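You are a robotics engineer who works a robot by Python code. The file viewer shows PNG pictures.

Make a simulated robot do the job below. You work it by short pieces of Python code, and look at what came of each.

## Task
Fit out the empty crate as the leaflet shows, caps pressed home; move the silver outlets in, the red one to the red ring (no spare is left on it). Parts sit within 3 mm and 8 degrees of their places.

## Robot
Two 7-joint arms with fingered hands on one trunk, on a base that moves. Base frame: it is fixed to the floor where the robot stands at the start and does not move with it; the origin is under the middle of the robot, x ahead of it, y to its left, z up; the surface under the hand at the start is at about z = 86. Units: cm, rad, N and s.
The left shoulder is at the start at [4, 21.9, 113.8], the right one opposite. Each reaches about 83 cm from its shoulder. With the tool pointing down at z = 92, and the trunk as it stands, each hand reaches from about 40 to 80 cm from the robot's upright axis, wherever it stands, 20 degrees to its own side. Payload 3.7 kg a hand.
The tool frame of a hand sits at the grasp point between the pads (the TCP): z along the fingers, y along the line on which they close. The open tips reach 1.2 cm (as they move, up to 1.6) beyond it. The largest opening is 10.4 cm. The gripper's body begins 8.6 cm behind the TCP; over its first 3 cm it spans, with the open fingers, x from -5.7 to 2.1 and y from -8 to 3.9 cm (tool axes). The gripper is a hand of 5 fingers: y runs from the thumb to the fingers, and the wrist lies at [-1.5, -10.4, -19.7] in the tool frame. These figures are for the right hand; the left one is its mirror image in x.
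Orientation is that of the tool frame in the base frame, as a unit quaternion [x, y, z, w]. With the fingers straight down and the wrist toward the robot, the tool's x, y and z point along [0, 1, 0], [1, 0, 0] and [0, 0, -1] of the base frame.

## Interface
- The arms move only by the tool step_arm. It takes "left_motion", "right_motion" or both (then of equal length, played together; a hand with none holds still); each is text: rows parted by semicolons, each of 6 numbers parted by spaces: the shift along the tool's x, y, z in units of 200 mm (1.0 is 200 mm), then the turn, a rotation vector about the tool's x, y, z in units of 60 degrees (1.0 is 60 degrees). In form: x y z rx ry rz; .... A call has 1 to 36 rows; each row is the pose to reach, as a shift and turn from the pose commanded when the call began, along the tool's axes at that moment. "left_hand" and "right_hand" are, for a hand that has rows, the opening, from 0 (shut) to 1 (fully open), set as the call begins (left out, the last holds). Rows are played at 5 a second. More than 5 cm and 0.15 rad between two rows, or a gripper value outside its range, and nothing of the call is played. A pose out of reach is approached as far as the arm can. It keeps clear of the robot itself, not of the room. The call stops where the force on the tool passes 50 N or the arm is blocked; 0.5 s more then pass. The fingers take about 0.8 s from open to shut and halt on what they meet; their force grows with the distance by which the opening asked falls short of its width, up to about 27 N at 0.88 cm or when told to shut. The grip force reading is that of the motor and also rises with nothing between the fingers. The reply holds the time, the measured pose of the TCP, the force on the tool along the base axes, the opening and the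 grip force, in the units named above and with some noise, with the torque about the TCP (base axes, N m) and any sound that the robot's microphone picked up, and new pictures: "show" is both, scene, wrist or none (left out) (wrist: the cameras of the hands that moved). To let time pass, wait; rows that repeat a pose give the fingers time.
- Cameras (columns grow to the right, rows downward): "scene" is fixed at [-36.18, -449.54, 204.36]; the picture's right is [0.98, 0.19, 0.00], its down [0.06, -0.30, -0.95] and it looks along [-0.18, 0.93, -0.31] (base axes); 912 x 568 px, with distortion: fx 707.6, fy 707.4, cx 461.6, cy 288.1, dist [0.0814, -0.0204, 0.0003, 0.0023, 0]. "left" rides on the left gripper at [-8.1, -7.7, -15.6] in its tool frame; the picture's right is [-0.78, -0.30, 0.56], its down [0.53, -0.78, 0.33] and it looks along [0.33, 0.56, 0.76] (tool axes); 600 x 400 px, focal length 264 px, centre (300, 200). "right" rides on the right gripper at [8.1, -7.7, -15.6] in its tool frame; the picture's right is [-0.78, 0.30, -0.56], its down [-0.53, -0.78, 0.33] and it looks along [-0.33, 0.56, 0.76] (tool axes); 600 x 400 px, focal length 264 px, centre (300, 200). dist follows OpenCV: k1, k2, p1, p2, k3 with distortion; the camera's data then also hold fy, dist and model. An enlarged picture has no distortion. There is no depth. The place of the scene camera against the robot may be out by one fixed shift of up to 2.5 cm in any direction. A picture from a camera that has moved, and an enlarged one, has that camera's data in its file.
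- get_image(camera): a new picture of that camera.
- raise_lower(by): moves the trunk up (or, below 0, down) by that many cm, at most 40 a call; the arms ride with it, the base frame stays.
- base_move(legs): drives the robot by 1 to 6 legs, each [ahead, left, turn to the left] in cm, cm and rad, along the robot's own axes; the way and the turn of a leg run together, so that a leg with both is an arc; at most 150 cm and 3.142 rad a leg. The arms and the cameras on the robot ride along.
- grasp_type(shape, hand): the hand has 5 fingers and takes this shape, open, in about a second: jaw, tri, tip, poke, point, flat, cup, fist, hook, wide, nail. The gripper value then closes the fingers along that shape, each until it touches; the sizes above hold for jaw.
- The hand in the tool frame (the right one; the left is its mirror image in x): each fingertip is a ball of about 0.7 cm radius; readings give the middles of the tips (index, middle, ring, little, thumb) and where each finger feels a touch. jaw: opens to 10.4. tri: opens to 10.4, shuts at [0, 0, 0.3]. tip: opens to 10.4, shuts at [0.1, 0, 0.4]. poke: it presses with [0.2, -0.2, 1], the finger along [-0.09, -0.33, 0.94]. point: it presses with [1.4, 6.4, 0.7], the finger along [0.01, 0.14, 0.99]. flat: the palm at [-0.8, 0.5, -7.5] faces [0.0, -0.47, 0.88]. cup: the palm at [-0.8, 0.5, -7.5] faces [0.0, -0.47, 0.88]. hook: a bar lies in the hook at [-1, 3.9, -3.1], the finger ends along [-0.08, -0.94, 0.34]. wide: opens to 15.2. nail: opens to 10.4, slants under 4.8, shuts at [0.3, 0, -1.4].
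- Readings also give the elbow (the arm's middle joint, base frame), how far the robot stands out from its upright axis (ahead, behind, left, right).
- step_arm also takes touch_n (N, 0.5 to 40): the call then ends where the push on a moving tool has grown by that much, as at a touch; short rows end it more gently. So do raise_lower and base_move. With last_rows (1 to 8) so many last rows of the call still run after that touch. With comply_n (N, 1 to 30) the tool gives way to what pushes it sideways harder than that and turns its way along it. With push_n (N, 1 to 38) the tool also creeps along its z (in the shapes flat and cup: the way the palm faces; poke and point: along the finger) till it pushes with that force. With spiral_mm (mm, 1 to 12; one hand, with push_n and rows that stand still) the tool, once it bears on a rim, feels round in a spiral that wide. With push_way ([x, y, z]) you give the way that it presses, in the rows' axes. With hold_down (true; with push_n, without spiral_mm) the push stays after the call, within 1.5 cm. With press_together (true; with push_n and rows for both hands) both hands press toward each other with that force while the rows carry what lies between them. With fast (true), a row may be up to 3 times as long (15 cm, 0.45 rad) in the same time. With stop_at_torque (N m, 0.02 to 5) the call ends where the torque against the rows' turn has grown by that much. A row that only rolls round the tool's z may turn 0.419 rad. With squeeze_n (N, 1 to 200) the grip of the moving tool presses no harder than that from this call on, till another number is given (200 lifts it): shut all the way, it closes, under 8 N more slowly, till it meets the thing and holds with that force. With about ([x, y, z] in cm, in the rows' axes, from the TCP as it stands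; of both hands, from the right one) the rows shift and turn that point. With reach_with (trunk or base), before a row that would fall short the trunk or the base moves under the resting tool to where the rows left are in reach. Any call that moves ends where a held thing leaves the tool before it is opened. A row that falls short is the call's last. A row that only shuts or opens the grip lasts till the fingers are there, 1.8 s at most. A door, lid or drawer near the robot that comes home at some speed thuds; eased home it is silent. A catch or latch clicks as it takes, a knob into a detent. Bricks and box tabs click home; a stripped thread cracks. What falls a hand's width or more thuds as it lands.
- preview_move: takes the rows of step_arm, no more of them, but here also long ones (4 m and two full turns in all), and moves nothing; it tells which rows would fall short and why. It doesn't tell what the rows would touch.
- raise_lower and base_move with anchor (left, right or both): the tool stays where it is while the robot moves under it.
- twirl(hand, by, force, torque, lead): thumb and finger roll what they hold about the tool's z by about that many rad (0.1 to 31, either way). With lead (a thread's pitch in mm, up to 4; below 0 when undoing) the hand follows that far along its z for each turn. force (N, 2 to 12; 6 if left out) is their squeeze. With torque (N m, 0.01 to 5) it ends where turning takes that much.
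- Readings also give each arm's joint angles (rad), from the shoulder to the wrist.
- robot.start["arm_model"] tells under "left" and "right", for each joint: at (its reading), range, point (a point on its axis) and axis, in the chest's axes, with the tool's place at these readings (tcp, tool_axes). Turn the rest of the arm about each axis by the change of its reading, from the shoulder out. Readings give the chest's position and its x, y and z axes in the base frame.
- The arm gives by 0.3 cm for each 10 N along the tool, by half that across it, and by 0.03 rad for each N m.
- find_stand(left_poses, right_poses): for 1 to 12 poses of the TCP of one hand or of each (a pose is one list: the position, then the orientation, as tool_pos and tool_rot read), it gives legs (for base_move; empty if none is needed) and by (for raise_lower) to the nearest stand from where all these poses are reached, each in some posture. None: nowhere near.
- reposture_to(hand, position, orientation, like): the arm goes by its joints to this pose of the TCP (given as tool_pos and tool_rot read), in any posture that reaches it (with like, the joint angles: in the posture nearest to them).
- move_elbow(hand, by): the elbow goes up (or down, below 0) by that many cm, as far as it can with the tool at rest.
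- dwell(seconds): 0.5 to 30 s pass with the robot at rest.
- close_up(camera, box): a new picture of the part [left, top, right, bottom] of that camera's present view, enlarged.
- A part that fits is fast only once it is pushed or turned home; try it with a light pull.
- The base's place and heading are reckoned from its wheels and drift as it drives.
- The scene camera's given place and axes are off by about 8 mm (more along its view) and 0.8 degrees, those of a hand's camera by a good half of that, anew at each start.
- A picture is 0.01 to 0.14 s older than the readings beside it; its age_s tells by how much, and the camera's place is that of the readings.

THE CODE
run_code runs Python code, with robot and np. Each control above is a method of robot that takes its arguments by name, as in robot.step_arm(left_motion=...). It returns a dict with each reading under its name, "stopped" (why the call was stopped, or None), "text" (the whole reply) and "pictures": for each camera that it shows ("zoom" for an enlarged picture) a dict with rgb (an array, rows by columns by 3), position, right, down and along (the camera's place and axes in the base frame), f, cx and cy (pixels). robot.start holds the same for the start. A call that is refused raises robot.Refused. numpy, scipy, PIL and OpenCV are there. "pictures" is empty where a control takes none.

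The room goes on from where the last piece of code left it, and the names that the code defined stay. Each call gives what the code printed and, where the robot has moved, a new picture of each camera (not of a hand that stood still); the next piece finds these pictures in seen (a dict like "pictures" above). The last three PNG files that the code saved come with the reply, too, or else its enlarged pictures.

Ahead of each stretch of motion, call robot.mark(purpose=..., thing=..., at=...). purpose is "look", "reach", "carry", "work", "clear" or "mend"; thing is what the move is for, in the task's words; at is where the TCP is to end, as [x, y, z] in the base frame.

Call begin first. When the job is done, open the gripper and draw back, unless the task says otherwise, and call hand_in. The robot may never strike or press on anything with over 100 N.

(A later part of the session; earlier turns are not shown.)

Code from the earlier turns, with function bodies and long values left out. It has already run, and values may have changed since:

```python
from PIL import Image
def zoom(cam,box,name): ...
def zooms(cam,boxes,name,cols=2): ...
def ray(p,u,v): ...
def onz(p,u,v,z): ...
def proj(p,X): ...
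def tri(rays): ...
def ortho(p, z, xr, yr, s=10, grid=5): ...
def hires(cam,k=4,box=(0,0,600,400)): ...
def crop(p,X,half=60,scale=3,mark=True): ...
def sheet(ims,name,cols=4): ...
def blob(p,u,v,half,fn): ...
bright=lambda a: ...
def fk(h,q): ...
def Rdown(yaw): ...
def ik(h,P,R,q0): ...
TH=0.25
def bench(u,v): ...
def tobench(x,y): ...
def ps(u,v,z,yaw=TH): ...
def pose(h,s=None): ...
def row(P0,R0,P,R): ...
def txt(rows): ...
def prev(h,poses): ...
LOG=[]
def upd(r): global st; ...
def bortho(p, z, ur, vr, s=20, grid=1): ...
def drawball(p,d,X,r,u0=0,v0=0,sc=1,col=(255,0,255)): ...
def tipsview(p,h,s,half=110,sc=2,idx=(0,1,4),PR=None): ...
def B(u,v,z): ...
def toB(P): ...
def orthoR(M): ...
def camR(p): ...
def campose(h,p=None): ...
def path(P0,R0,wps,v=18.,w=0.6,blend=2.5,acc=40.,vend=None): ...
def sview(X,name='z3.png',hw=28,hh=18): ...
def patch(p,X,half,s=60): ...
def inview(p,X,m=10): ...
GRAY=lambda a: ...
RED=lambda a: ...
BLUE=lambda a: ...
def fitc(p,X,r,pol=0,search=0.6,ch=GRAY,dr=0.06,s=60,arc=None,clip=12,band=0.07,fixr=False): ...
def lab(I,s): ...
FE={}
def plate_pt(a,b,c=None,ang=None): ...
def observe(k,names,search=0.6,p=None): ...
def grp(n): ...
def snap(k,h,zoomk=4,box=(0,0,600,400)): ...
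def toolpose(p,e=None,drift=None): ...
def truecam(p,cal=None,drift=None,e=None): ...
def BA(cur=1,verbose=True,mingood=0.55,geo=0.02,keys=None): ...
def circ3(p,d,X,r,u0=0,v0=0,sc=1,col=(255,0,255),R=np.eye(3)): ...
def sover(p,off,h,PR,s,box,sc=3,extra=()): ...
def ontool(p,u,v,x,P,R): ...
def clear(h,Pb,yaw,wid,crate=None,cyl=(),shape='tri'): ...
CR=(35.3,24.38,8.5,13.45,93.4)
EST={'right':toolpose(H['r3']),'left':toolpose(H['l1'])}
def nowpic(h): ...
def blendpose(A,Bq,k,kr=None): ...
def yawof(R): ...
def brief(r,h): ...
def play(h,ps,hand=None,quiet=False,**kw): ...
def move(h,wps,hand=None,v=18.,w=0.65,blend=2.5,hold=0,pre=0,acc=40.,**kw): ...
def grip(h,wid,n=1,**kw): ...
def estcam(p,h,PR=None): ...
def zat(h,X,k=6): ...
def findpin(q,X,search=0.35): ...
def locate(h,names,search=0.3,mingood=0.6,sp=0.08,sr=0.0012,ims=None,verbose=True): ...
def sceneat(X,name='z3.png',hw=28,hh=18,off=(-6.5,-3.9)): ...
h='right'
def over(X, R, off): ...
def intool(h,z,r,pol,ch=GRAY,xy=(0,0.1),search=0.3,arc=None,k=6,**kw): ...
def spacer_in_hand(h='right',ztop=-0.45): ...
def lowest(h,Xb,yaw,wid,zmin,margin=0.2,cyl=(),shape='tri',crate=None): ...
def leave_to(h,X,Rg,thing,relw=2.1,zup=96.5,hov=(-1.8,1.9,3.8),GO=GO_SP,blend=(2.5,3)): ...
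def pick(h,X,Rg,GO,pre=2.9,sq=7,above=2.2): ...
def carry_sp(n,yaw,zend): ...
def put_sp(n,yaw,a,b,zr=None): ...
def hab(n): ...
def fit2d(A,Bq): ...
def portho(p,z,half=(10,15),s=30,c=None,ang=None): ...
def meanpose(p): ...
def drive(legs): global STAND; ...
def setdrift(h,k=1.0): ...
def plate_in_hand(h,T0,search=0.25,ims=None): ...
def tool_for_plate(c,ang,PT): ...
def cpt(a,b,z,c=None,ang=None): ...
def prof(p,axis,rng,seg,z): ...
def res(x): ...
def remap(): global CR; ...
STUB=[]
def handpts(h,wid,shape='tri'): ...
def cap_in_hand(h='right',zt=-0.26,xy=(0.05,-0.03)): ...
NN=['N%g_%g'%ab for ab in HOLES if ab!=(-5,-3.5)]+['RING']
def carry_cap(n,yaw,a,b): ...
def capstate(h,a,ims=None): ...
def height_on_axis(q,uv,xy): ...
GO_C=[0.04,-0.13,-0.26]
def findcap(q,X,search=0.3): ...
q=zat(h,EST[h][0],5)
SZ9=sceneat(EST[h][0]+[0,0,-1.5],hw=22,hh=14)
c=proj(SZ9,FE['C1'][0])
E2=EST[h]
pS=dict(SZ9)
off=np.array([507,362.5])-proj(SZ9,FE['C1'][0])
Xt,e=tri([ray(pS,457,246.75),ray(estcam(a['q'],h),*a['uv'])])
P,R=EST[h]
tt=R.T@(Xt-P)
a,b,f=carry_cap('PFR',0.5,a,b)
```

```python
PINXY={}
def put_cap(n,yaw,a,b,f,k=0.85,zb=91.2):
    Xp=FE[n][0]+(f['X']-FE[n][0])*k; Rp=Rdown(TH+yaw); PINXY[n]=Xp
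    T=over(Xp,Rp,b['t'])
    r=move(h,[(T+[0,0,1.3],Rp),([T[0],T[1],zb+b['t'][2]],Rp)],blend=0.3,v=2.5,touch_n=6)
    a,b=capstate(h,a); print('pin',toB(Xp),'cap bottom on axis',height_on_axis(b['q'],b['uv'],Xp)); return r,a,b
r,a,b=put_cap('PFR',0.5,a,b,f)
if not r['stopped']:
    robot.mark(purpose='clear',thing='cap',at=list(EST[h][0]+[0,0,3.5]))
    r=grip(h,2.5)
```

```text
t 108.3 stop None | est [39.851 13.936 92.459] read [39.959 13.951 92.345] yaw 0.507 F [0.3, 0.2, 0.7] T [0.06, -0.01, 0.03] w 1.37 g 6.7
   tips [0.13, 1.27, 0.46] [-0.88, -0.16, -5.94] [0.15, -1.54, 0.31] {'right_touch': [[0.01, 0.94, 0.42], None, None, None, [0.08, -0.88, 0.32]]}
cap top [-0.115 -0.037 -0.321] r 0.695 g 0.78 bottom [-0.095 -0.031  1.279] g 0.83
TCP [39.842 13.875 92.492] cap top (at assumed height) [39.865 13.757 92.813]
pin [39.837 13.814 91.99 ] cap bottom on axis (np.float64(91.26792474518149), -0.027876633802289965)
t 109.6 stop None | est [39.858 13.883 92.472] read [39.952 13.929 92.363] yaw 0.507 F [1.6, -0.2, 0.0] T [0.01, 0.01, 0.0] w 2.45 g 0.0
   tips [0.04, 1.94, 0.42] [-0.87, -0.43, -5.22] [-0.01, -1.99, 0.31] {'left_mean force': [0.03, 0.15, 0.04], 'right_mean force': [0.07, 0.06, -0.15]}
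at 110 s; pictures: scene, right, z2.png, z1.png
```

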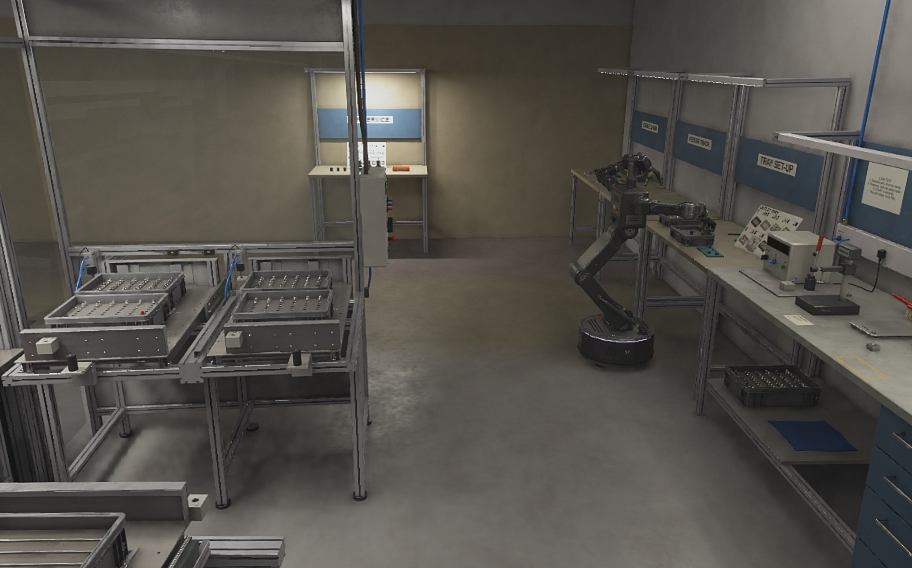

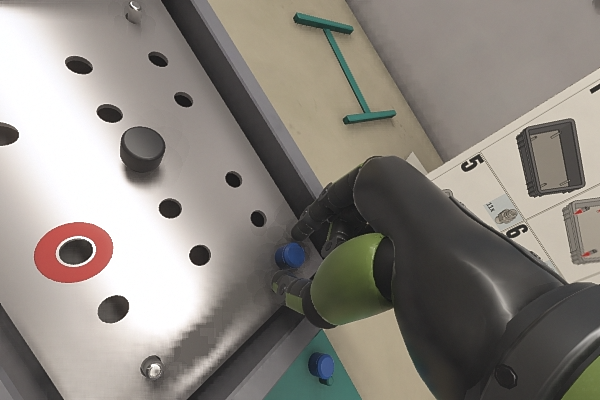

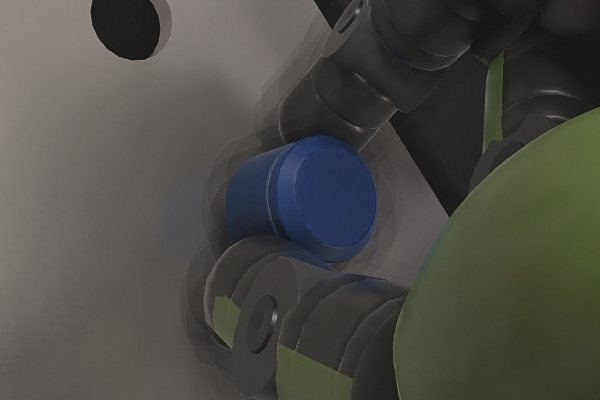

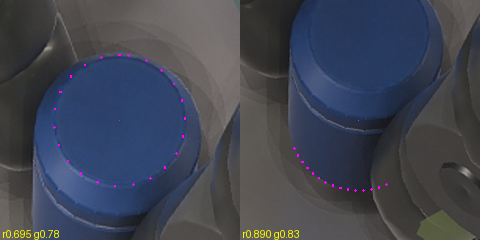

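```python
def cap_height(h,n,z0=92.6):
    Xc=np.r_[PINXY.get(n,FE[n][0])[:2],z0]; q=zat(h,Xc); g=findcap(q,Xc); 
    print(n,'cap top',np.round(height_on_axis(q,g['uv'],Xc),3),'good %.2f r %.3f'%(g['good'],g['r'])); return g,q
g,q=cap_height(h,'PFR')
def go_to(h,X,Rg,thing,zup=96.0,hov=(-1.5,1.7,4.2),GO=None,blend=(2.5,3)):
    P0,R0=EST[h]
    robot.mark(purpose='reach',thing=thing,at=list(over(X,Rg,GO)))
    hv=np.array(hov,float)*([1,1,1] if h=='right' else [-1,1,1]); Hv=over(X,Rg,hv)
    d=Hv-P0; d[2]=0; L=np.linalg.norm(d); M=Hv-d/L*min(2.5,L/3); M[2]=max(zup,Hv[2])
    return move(h,[([P0[0],P0[1],zup],R0),(M,blendpose((P0,R0),(Hv,Rg),0.85)[1]),(Hv,Rg)],blend=blend)
def see_cap(n,others):
    X=FE[n][0]; locate(h,others,sp=0.15,mingood=0.7)
    f=findcap(zat(h,X),X); print(n,'seen off',toB(f['X']-X),'g %.2f r %.3f'%(f['good'],f['r'])); f['im'].save('z1.png'); return f
X=FE['C1'][0]; Rg=Rdown(TH+0.2)
r=go_to(h,X,Rg,'cap',GO=GO_C,blend=(2.0,2.0))
f=see_cap('C1',['RING','N0_-7','N5_-7','N5_-3.5','N-5_-7','N0_-3.5'])
g,q=cap_height(h,'PFR'); Image.fromarray(q['rgb']).save('z2.png')
```

```text
PFR cap top [92.414  0.057] good 0.81 r 0.695
t 112.3 stop None | est [37.491  5.036 92.485] read [37.591  4.979 92.465] yaw 0.205 F [-0.2, 0.0, -0.3] T [-0.01, 0.01, -0.01] w 2.46 g 0.0
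   tips [0.04, 1.94, 0.42] [-0.95, -0.38, -4.66] [-0.01, -1.99, 0.31] {}
locate ['N0_-7', 'N5_-7', 'N5_-3.5', 'N-5_-7', 'N0_-3.5'] corr [-0.032 -0.12   0.157] [ 0.116  0.084 -0.32 ] res mm [-0.01  0.    0.02  0.01  0.01 -0.   -0.02  0.    0.   -0.01] -> [37.459  4.916 92.642]
C1 seen off [-0.084  0.013  0.   ] g 0.76 r 0.694
PFR cap top [92.504  0.035] good 0.93 r 0.683
at 112 s; pictures: scene, right, z1.png, z2.png
```

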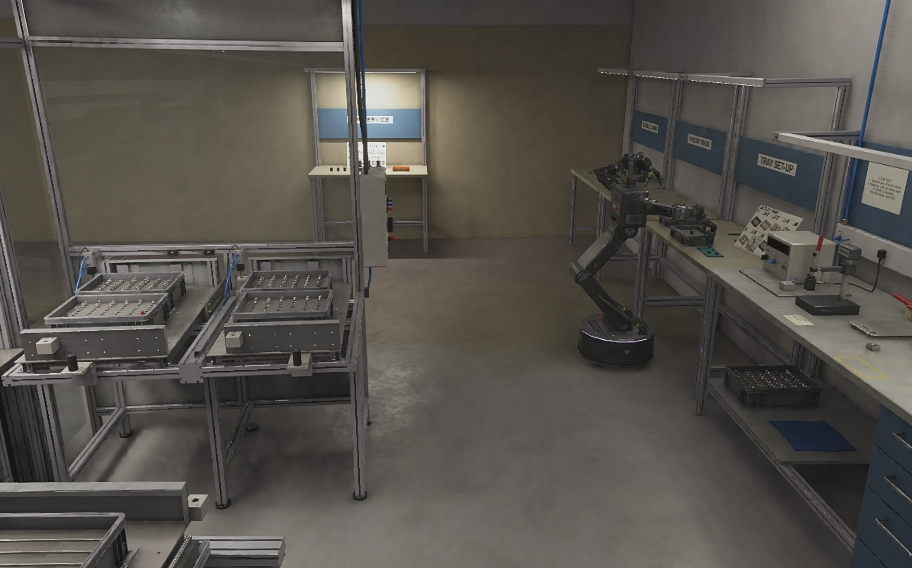

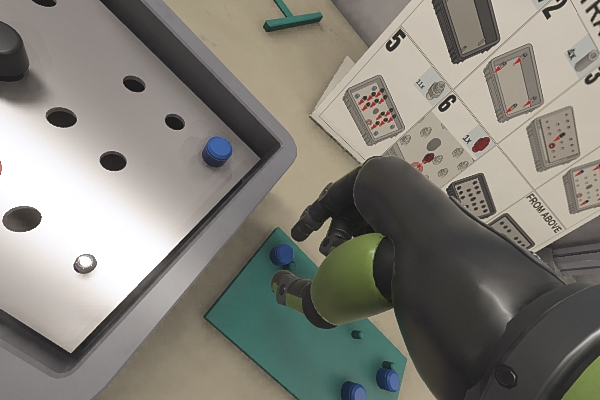

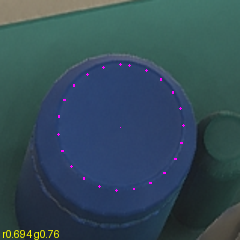

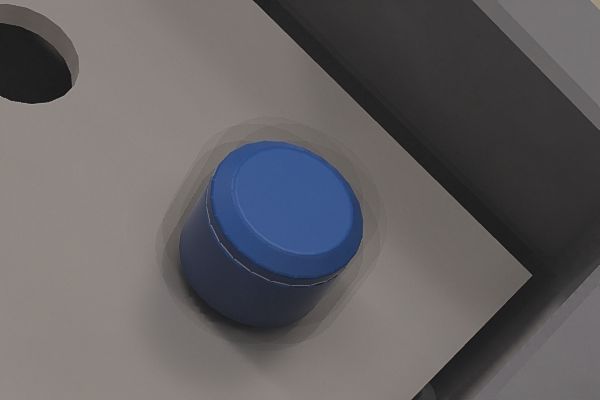

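```python
def pick_cap(X,Rg):
    r=pick(h,X,Rg,GO_C,pre=2.9,sq=6.5)
    a,b=cap_in_hand(h,GO_C[2],(0.03,-0.15)); return r,a,b
r,a,b=pick_cap(f['X'],Rg)
if r['right_grip_width']>1.1 and 'right_touch' in r: a,b,f=carry_cap('PNR',0.5,a,b)
```

```text
t 114.4 stop None | est [39.396  4.042 88.049] read [39.393  4.264 88.077] yaw 0.199 F [0.8, -0.2, 3.3] T [0.02, -0.07, -0.01] w 1.48 g 0.0
   tips [-0.03, 1.6, 0.36] [-0.83, -0.29, -4.7] [0.08, -1.44, 0.34] {'left_mean force': [0.1, 0.06, 0.19], 'right_mean force': [0.13, 0.3, 3.31], 'right_touch': [[0.31, 1.74, 1.23], None, None, None, [0.03, -0.84, 0.32]]}
cap top [-0.113  0.021 -0.26 ] r 0.701 g 0.52 bottom [-0.134  0.045  1.34 ] g 0.90
t 117.0 stop None | est [29.755 14.151 95.84 ] read [29.774 14.275 95.85 ] yaw 0.499 F [0.0, -0.5, 0.5] T [0.03, 0.01, 0.0] w 0.96 g 6.5
   tips [-0.05, 1.34, 0.38] [-0.87, -0.12, -5.82] [0.0, -1.38, 0.27] {'right_touch': [[0.07, 0.87, 0.4], None, None, None, [0.02, -0.84, 0.27]]}
locate ['N-5_7', 'N-5_3.5', 'N-5_-7', 'N0_7', 'N0_3.5', 'N0_-3.5', 'N0_-7', 'N5_7', 'N5_3.5', 'N5_-3.5', 'N5_-7', 'RING'] corr [-0.136  0.11   0.064] [-0.145  0.548 -1.614] res mm [-0.   -0.05 -0.02 -0.05 -0.02 -0.01  0.    0.   -0.   -0.01  0.   -0.01  0.01  0.01  0.01  0.06  0.    0.04  0.01  0.02  0.04  0.04 -0.04 -0.05] -> [29.619 14.262 95.904]
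pin seen off [-0.004 -0.061  0.   ] r 0.212 g 0.54
cap top [-0.1   -0.017 -0.26 ] r 0.708 g 0.61 bottom [-0.09  -0.014  1.34 ] g 0.83
at 117 s; pictures: scene, right, z1.png, z2.png
```

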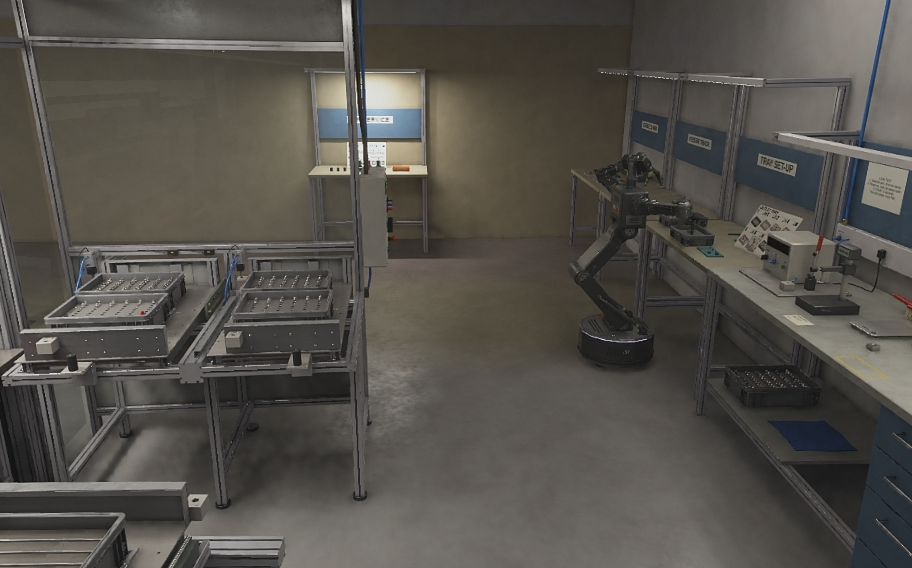

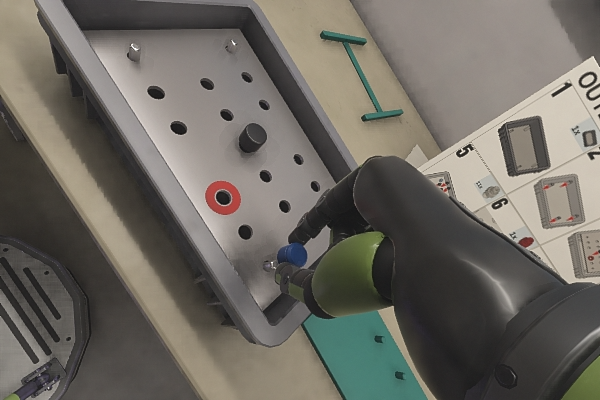

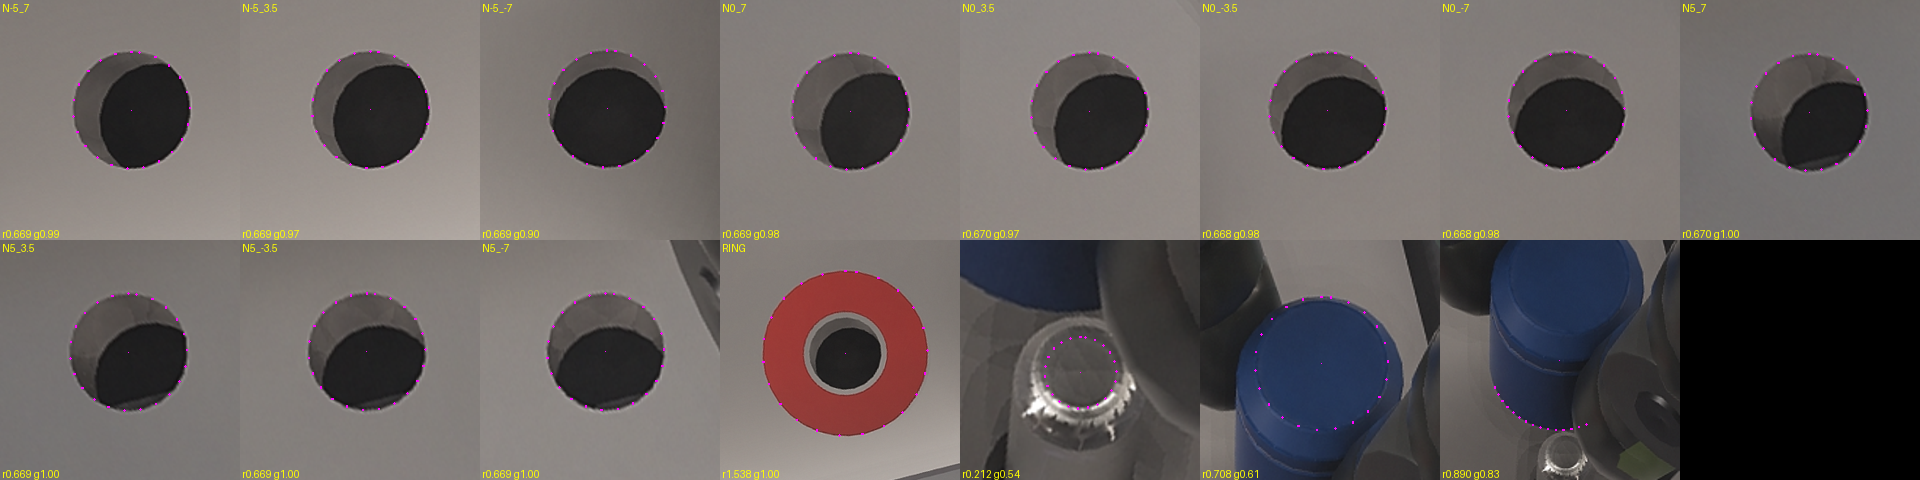

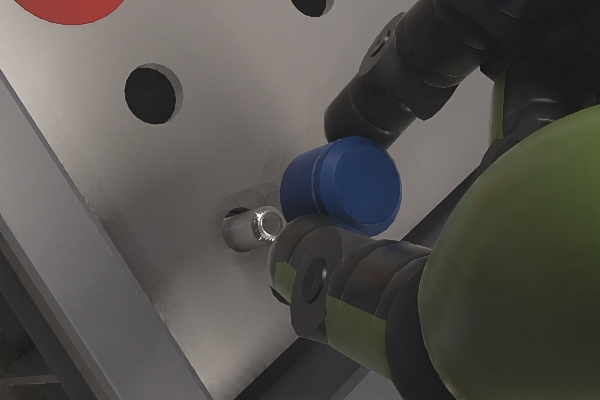

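```python
a,b=cap_in_hand(h,-0.38,(-0.04,-0.07))
r,a,b=put_cap('PNR',0.5,a,b,f,zb=91.25)
if not r['stopped']:
    robot.mark(purpose='clear',thing='cap',at=list(EST[h][0]+[0,0,3.5]))
    r=grip(h,2.5)
```

```text
cap top [-0.035 -0.074 -0.38 ] r 0.704 g 0.66 bottom [-0.039 -0.064  1.22 ] g 0.83
t 119.6 stop None | est [29.914 13.943 92.443] read [30.148 13.931 92.287] yaw 0.499 F [-2.9, 0.1, 2.1] T [0.01, 0.02, 0.0] w 0.97 g 6.7
   tips [0.12, 1.26, 0.43] [-0.87, -0.12, -5.82] [-0.02, -1.43, 0.31] {'right_touch': [[0.15, 0.87, 0.49], None, None, None, [0.03, -0.9, 0.26]]}
cap top [-0.051 -0.117 -0.38 ] r 0.670 g 0.70 bottom [ 0.005 -0.101  1.22 ] g 0.87
TCP [29.962 13.935 92.346] cap top (at assumed height) [29.884 13.835 92.726]
pin [29.836 13.88  91.99 ] cap bottom on axis (np.float64(91.16760674948202), 0.020272662524766037)
t 120.9 stop None | est [30.008 13.937 92.326] read [30.274 13.949 92.213] yaw 0.499 F [0.1, -1.1, 0.0] T [-0.01, -0.02, -0.01] w 2.37 g 0.1
   tips [0.05, 1.99, 0.38] [-0.88, -0.38, -5.03] [0.04, -2.13, 0.46] {'left_mean force': [-0.23, 0.04, 0.0], 'right_mean force': [-0.8, -0.05, 0.13]}
at 121 s; pictures: scene, right, z2.png, z1.png
```

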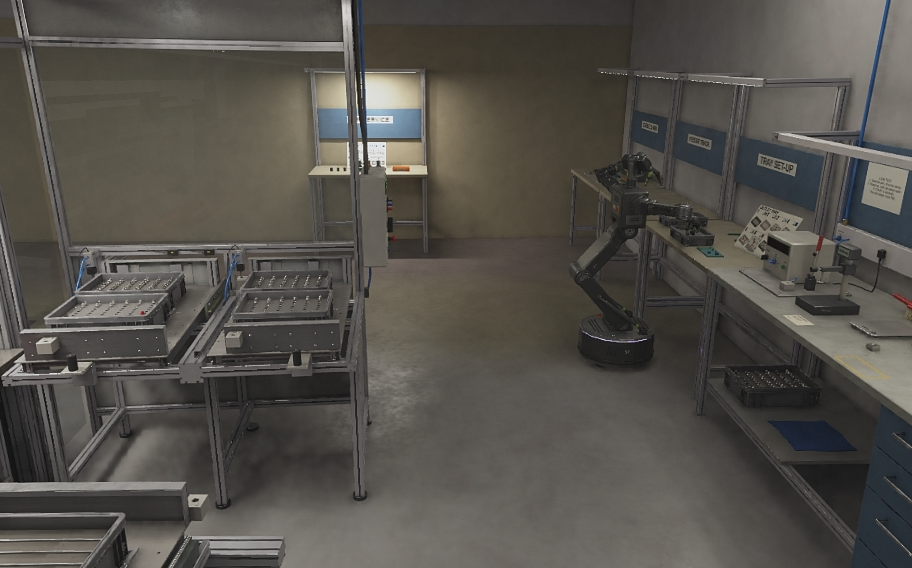

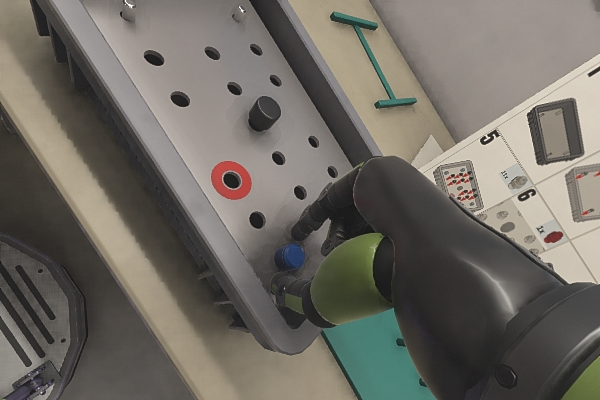

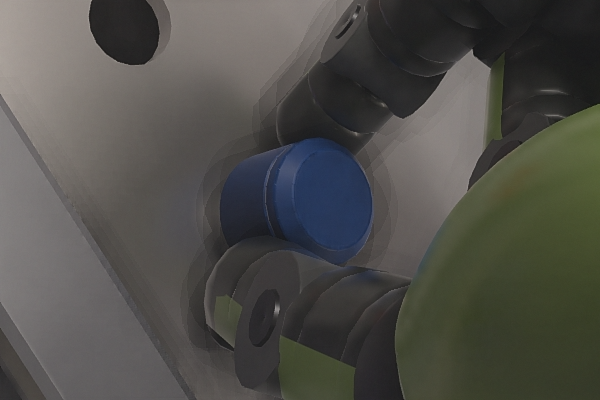

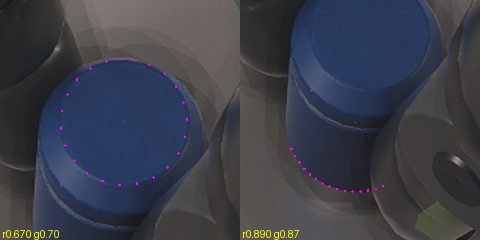

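```python
locate(h,NN,mingood=0.75,sp=0.15,verbose=False); g,q=cap_height(h,'PNR')
GO_C=[0.04,-0.10,-0.14]
X=FE['C3'][0]; Rg=Rdown(TH-0.2)
r=go_to(h,X,Rg,'cap',GO=GO_C)
def see_cap(n,others):
    X=FE[n][0]; ims=[]; locate(h,others,sp=0.1,mingood=0.55,ims=ims)
    f=findcap(zat(h,X),X); print(n,'seen off',toB(f['X']-X),'g %.2f r %.3f'%(f['good'],f['r'])); sheet(ims+[f['im']],'z1.png',7); return f
for i,s_ in enumerate(STUB): FE['T%d'%i]=[B(*s_),0.23,1,GRAY]
f=see_cap('C3',['T0','T1','T2','C4','C3'])
```

```text
PNR cap top [92.503  0.019] good 0.76 r 0.686
t 123.6 stop None | est [32.565 -6.873 92.426] read [32.663 -6.839 92.351] yaw -0.196 F [0.6, 0.0, -0.1] T [0.0, -0.02, -0.01] w 2.37 g 0.1
   tips [0.06, 1.83, 0.36] [-0.87, -0.4, -4.73] [0.04, -2.13, 0.46] {}
locate ['T0', 'T1', 'T2', 'C3'] corr [-0.058 -0.034 -0.113] [ 0.468  0.203 -1.105] res mm [ 0.04 -0.1   0.    0.01 -0.    0.21 -0.04 -0.08] -> [32.507 -6.908 92.313]
C3 seen off [-0.011 -0.009  0.   ] g 0.99 r 0.677
at 124 s; pictures: scene, right, z1.png
```

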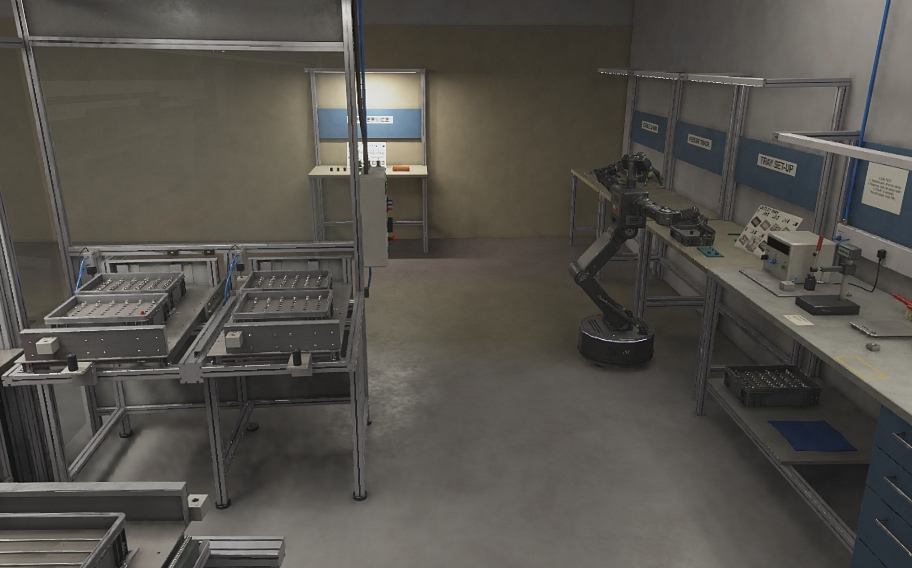

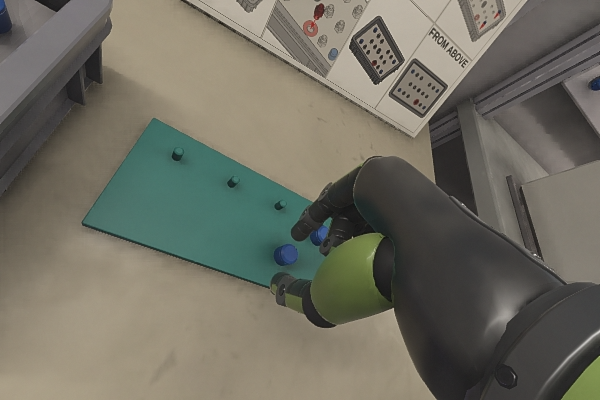

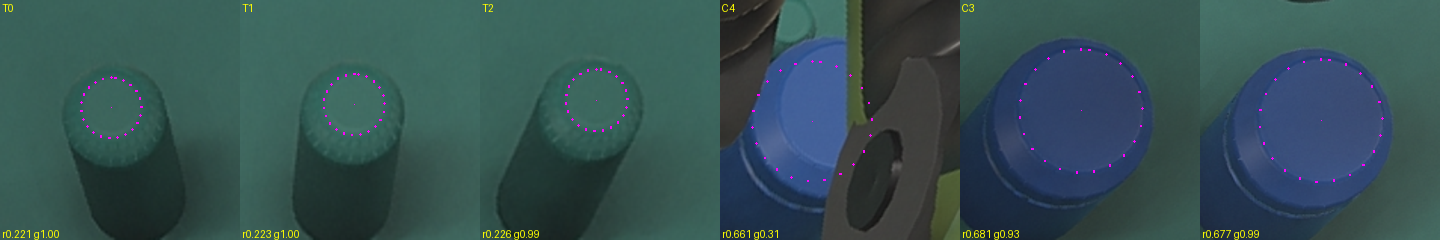

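```python
r,a,b=pick_cap(f['X'],Rg)
if r['right_grip_width']>0.9 and 'right_touch' in r: a,b,f=carry_cap('PNL',-0.6,a,b)
```

```text
t 126.2 stop None | est [33.915 -8.787 88.166] read [33.909 -8.8   88.185] yaw -0.196 F [-0.1, 0.1, -1.5] T [0.02, -0.02, 0.0] w 1.28 g 3.4
   tips [-0.01, 1.36, 0.49] [-0.86, -0.19, -5.24] [-0.1, -1.27, 0.33] {'left_mean force': [0.07, -0.03, 0.28], 'right_mean force': [0.01, -0.21, 0.22], 'right_touch': [[0.05, 0.86, 0.4], None, None, None, [0.16, -0.79, 0.27]]}
cap top [ 0.296  0.102 -0.139] r 0.692 g 0.70 bottom [0.279 0.106 1.46 ] g 1.00
t 130.8 stop None | est [29.744 34.796 95.883] read [29.837 34.831 95.816] yaw -0.598 F [-0.3, 0.4, 0.7] T [-0.02, -0.01, -0.01] w 1.16 g 3.2
   tips [-0.01, 1.36, 0.49] [-0.77, -0.31, -5.48] [0.16, -1.41, 0.3] {'right_touch': [[0.17, 0.9, 0.33], None, None, None, [0.33, -0.84, 0.37]]}
locate ['N0_7', 'N5_7', 'N5_3.5', 'N5_-3.5'] corr [ 0.015 -0.069 -0.014] [ 0.316  0.176 -1.131] res mm [-0.   -0.06 -0.   -0.04  0.    0.    0.01  0.11] -> [29.758 34.727 95.869]
pin seen off [-0.022 -0.095  0.   ] r 0.210 g 0.91
cap top [ 0.378  0.109 -0.139] r 0.696 g 0.66 bottom [0.335 0.08  1.461] g 1.00
at 131 s; pictures: scene, right, z1.png, z2.png
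```

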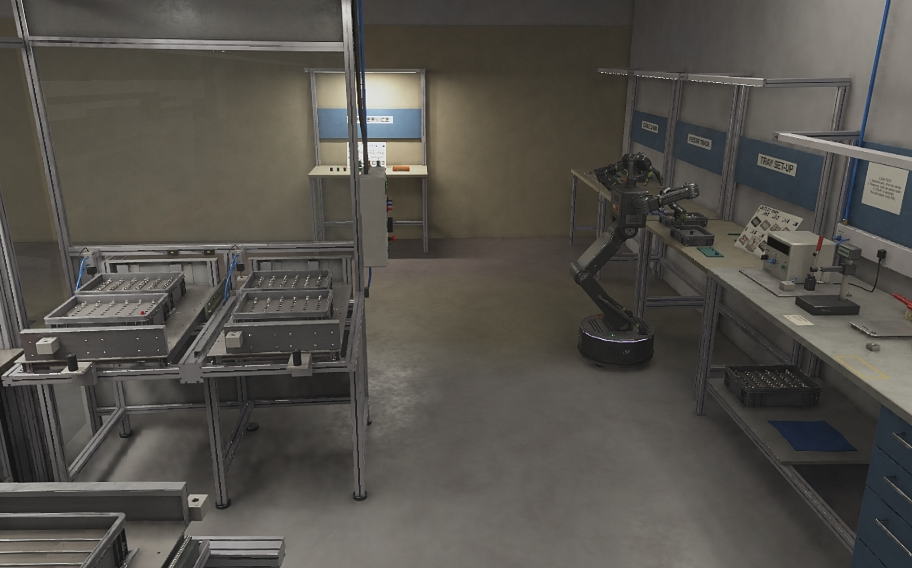

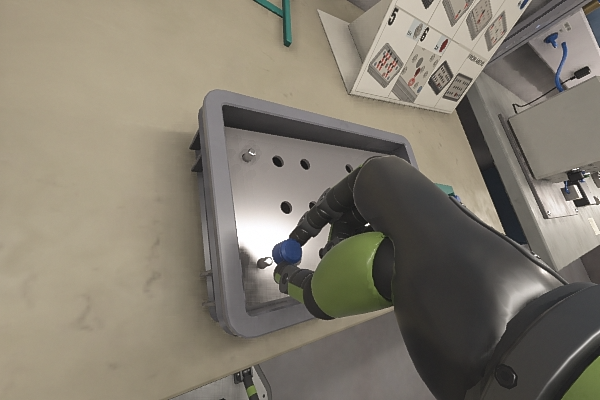

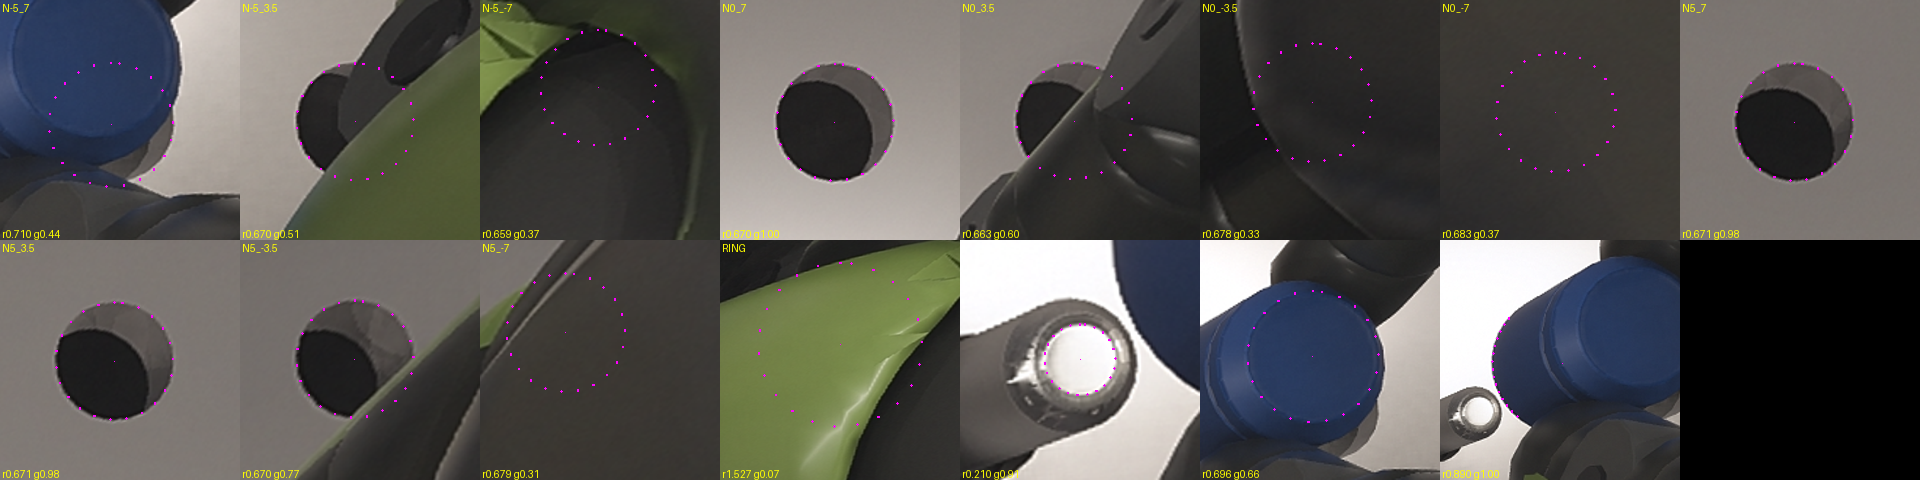

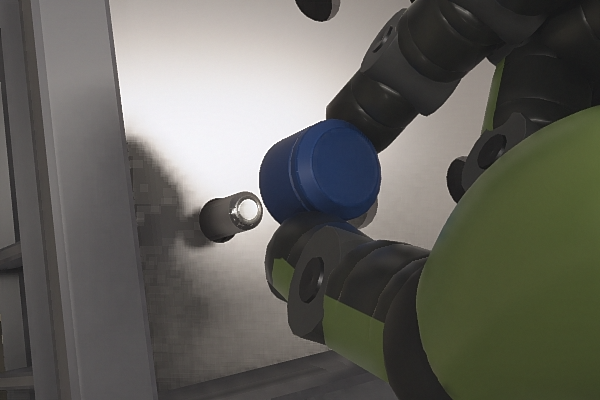

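```python
r,a,b=put_cap('PNL',-0.6,a,b,f,k=1.0,zb=91.2)
if not r['stopped']:
    robot.mark(purpose='clear',thing='cap',at=list(EST[h][0]+[0,0,3.5]))
    r=grip(h,2.5)
```

```text
t 132.7 stop None | est [29.638 34.639 92.667] read [29.747 34.826 92.703] yaw -0.599 F [0.4, -0.8, -0.4] T [-0.03, -0.02, 0.01] w 1.3 g 3.0
   tips [0.02, 1.38, 0.49] [-0.9, -0.3, -5.36] [0.07, -1.42, 0.36] {'right_touch': [[0.09, 0.88, 0.43], None, None, None, [0.27, -0.76, 0.38]]}
cap top [ 0.345  0.078 -0.139] r 0.704 g 0.66 bottom [0.282 0.103 1.461] g 1.00
TCP [29.586 34.582 92.802] cap top (at assumed height) [29.844 34.822 92.942]
pin [29.874 34.837 91.99 ] cap bottom on axis (np.float64(91.45906391597612), -0.056085524518143665)
t 133.9 stop None | est [29.601 34.605 92.789] read [29.689 34.735 92.712] yaw -0.598 F [-0.3, -0.9, -0.5] T [-0.02, 0.0, 0.01] w 2.51 g 0.1
   tips [0.09, 2.05, 0.4] [-0.83, -0.43, -4.87] [0.0, -2.01, 0.37] {'left_mean force': [0.02, 0.11, 0.03], 'right_mean force': [0.7, -0.4, 0.29]}
at 134 s; pictures: scene, right, z2.png, z1.png
```

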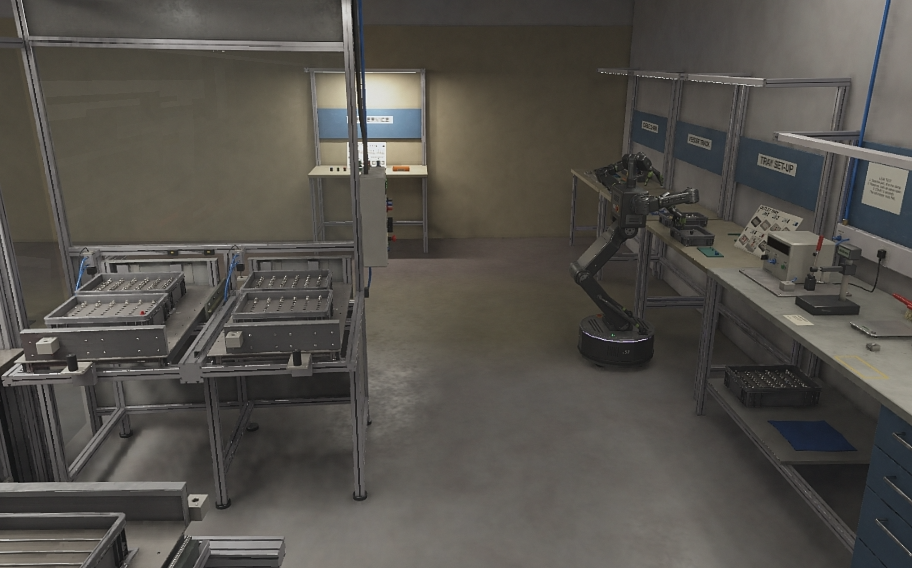

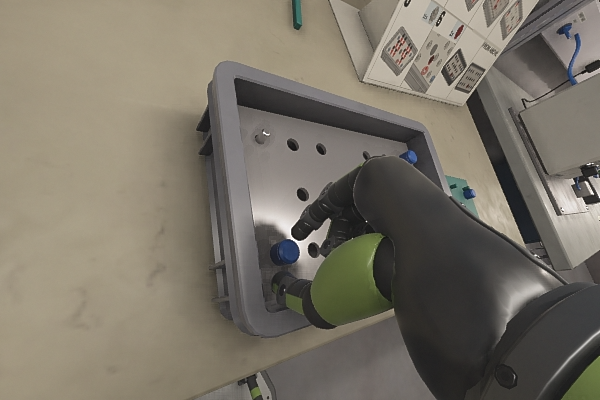

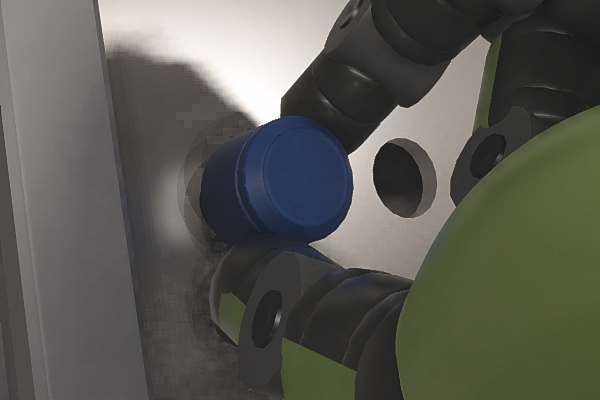

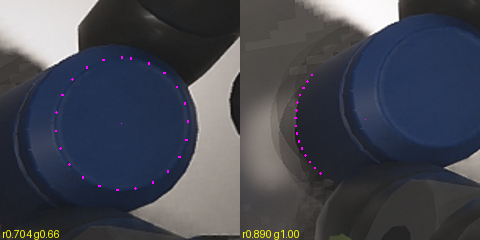

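```python
g,q=cap_height(h,'PNL')
GO_C=[-0.04,-0.08,-0.17]
X=FE['C4'][0]; Rg=Rdown(TH-0.95)
print(prev(h,[(B(30,34.6,96),Rdown(TH-0.6)),(over(X,Rg,[-1.5,1.7,7]),Rg),(over(X,Rg,GO_C),Rg)]).split('\n')[0])
r=go_to(h,X,Rg,'cap',GO=GO_C)
f=see_cap('C4',['T0','T1','T2','T3','C4'])
```

```text
PNL cap top [92.57   0.031] good 0.93 r 0.678
every row is in reach
t 138.4 stop None | est [ 37.127 -10.086  92.548] read [ 37.154 -10.086  92.593] yaw -0.948 F [1.3, 0.5, 0.5] T [0.01, -0.01, 0.04] w 2.51 g 0.0
   tips [0.09, 2.05, 0.4] [-1.0, -0.38, -4.65] [0.02, -2.13, 0.36] {}
locate ['T0', 'T1', 'T2', 'T3', 'C4'] corr [-0.236 -0.101  0.066] [ 0.102  0.092 -2.119] res mm [-0.08 -0.08  0.06 -0.06  0.03  0.02 -0.01  0.03  0.03  0.11] -> [ 36.891 -10.188  92.614]
C4 seen off [ 0.006 -0.005  0.   ] g 1.00 r 0.674
at 138 s; pictures: scene, right, z1.png
```

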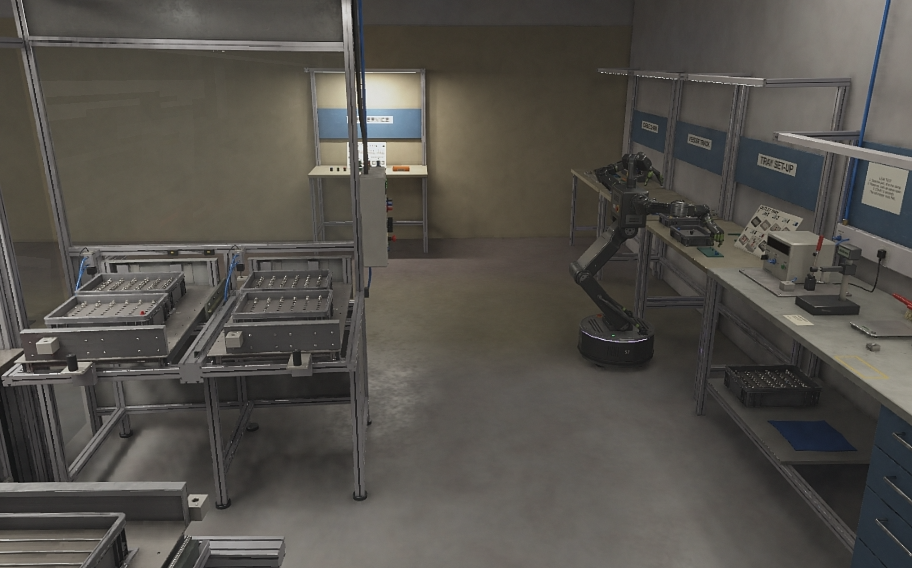

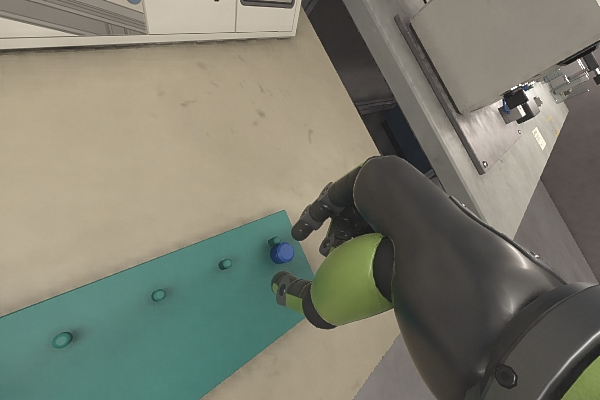

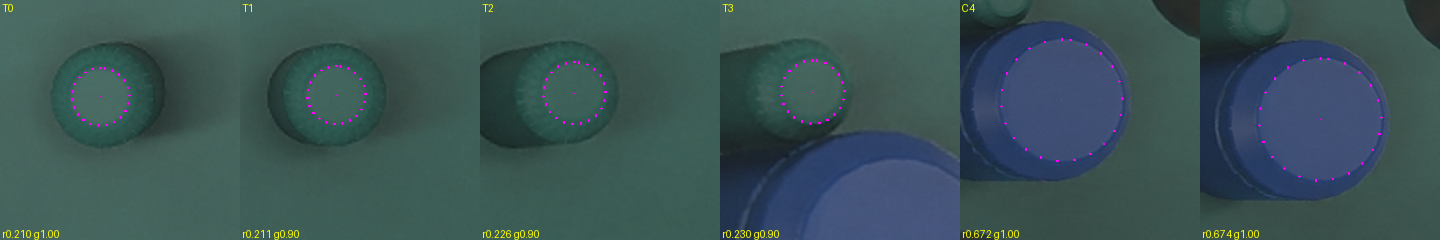

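```python
r,a,b=pick_cap(f['X'],Rg)
if r['right_grip_width']>0.9 and 'right_touch' in r and abs(a['t'][0])<0.4: a,b,f=carry_cap('PFL',-0.68,a,b)
```

```text
t 141.1 stop None | est [ 37.03  -12.336  88.114] read [ 37.228 -12.203  88.054] yaw -0.949 F [1.5, 0.2, 0.8] T [0.0, 0.0, 0.0] w 1.34 g 5.8
   tips [0.03, 1.23, 0.37] [-0.85, -0.15, -5.16] [-0.03, -1.67, 0.33] {'left_mean force': [0.0, -0.06, -0.16], 'right_mean force': [-0.07, 0.07, 0.19], 'right_touch': [[-0.14, 0.73, 0.4], None, None, None, [-0.08, -0.98, 0.29]]}
cap top [-0.239 -0.102 -0.17 ] r 0.703 g 0.82 bottom [-0.245 -0.112  1.43 ] g 0.78
t 146.0 stop None | est [40.287 35.064 95.917] read [40.437 35.103 95.914] yaw -0.681 F [0.1, 0.8, 0.4] T [0.0, -0.01, 0.01] w 1.41 g 6.0
   tips [0.03, 1.23, 0.37] [-0.86, -0.2, -5.79] [0.0, -1.45, 0.2] {'right_touch': [[-0.12, 0.74, 0.43], None, None, None, [-0.21, -0.86, 0.33]]}
locate ['N-5_7', 'N-5_3.5'] corr [-0.043 -0.11   0.066] [-0.065  0.075  0.065] res mm [ 0.03 -0.01 -0.02  0.01] -> [40.245 34.954 95.983]
pin seen off [-0.024 -0.079  0.   ] r 0.211 g 0.86
cap top [-0.273 -0.029 -0.171] r 0.690 g 0.66 bottom [-0.316 -0.027  1.43 ] g 0.80
at 146 s; pictures: scene, right, z1.png, z2.png
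```

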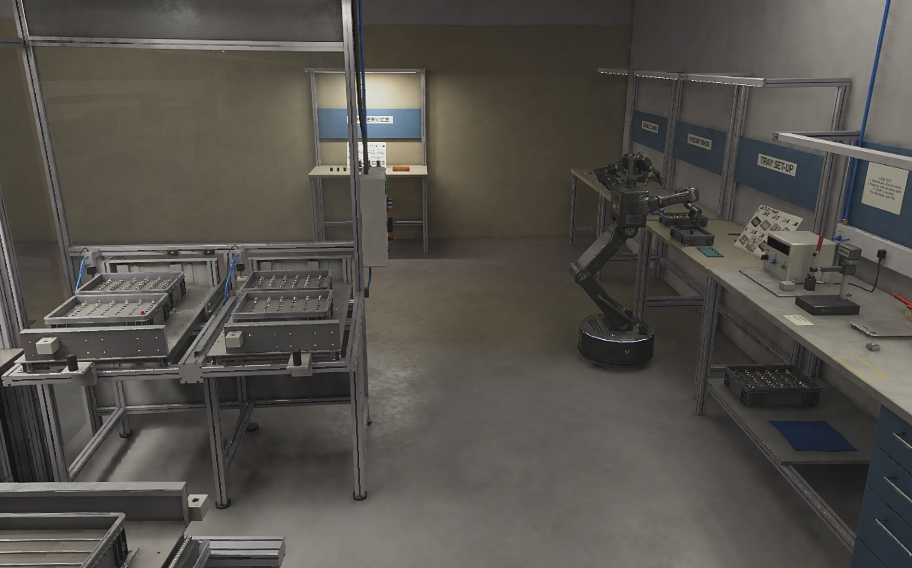

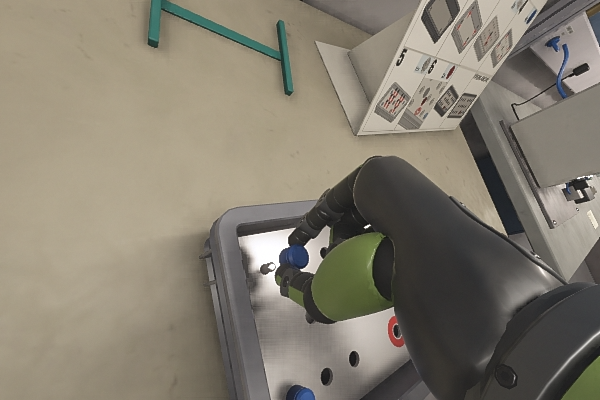

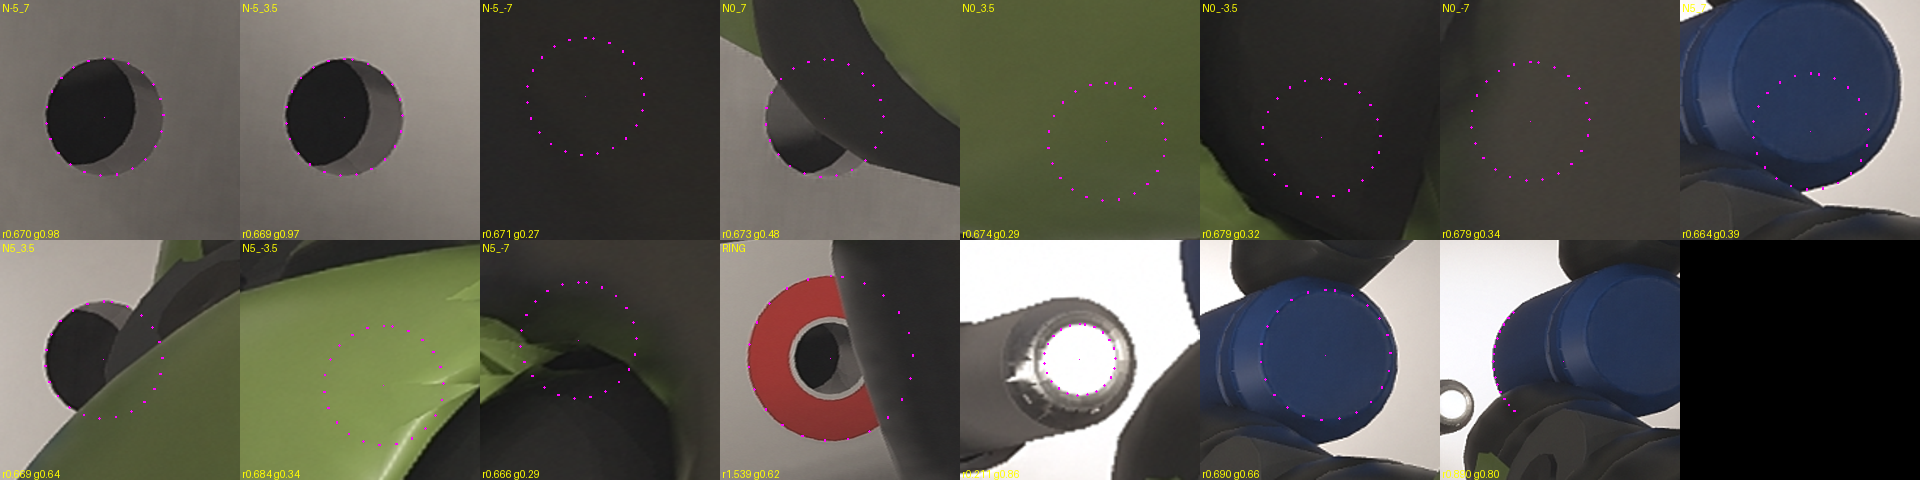

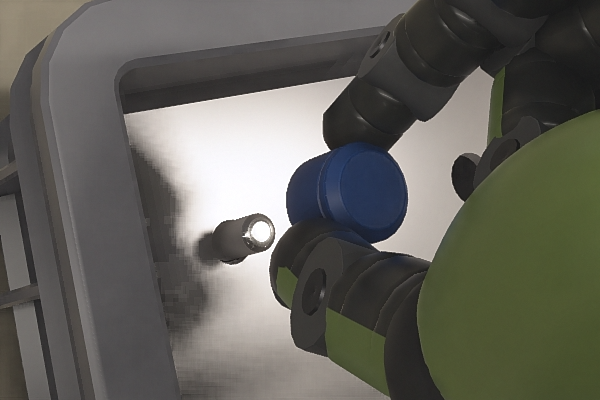

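```python
print(clear(h,toB(over(np.r_[f['X'][:2],91.25],Rdown(TH-0.68),b['t'])),-0.68,2.5,CR,shape='tip'))
r,a,b=put_cap('PFL',-0.68,a,b,f,k=1.0,zb=91.25)
if not r['stopped']:
    robot.mark(purpose='clear',thing='cap',at=list(EST[h][0]+[0,0,3.5]))
    r=grip(h,2.4); g,q=cap_height(h,'PFL')
```

```text
0.38204484533745164
t 147.9 stop None | est [40.102 35.072 92.662] read [40.16  35.173 92.561] yaw -0.680 F [0.7, 1.1, 0.6] T [0.01, -0.01, 0.0] w 1.38 g 6.5
   tips [0.05, 1.26, 0.45] [-0.86, -0.2, -5.79] [0.0, -1.41, 0.19] {'right_touch': [[-0.04, 0.95, 0.43], None, None, None, [-0.21, -0.81, 0.17]]}
cap top [-0.32   0.043 -0.171] r 0.686 g 0.59 bottom [-0.304  0.059  1.429] g 0.82
TCP [39.978 34.976 92.67 ] cap top (at assumed height) [39.81 34.7  92.84]
pin [39.872 34.826 91.99 ] cap bottom on axis (np.float64(91.42555868873283), -0.04231873635749912)
t 149.2 stop None | est [40.003 35.011 92.659] read [40.145 35.207 92.597] yaw -0.680 F [-0.9, 0.8, 1.3] T [0.02, -0.04, -0.01] w 2.1 g 0.0
   tips [-0.01, 1.85, 0.5] [-0.79, -0.35, -5.0] [0.04, -1.86, 0.28] {'left_mean force': [0.14, -0.02, -0.06], 'right_mean force': [0.52, -0.12, 0.11]}
PFL cap top [92.454  0.025] good 0.97 r 0.672
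at 149 s; pictures: scene, right, z2.png, z1.png
```

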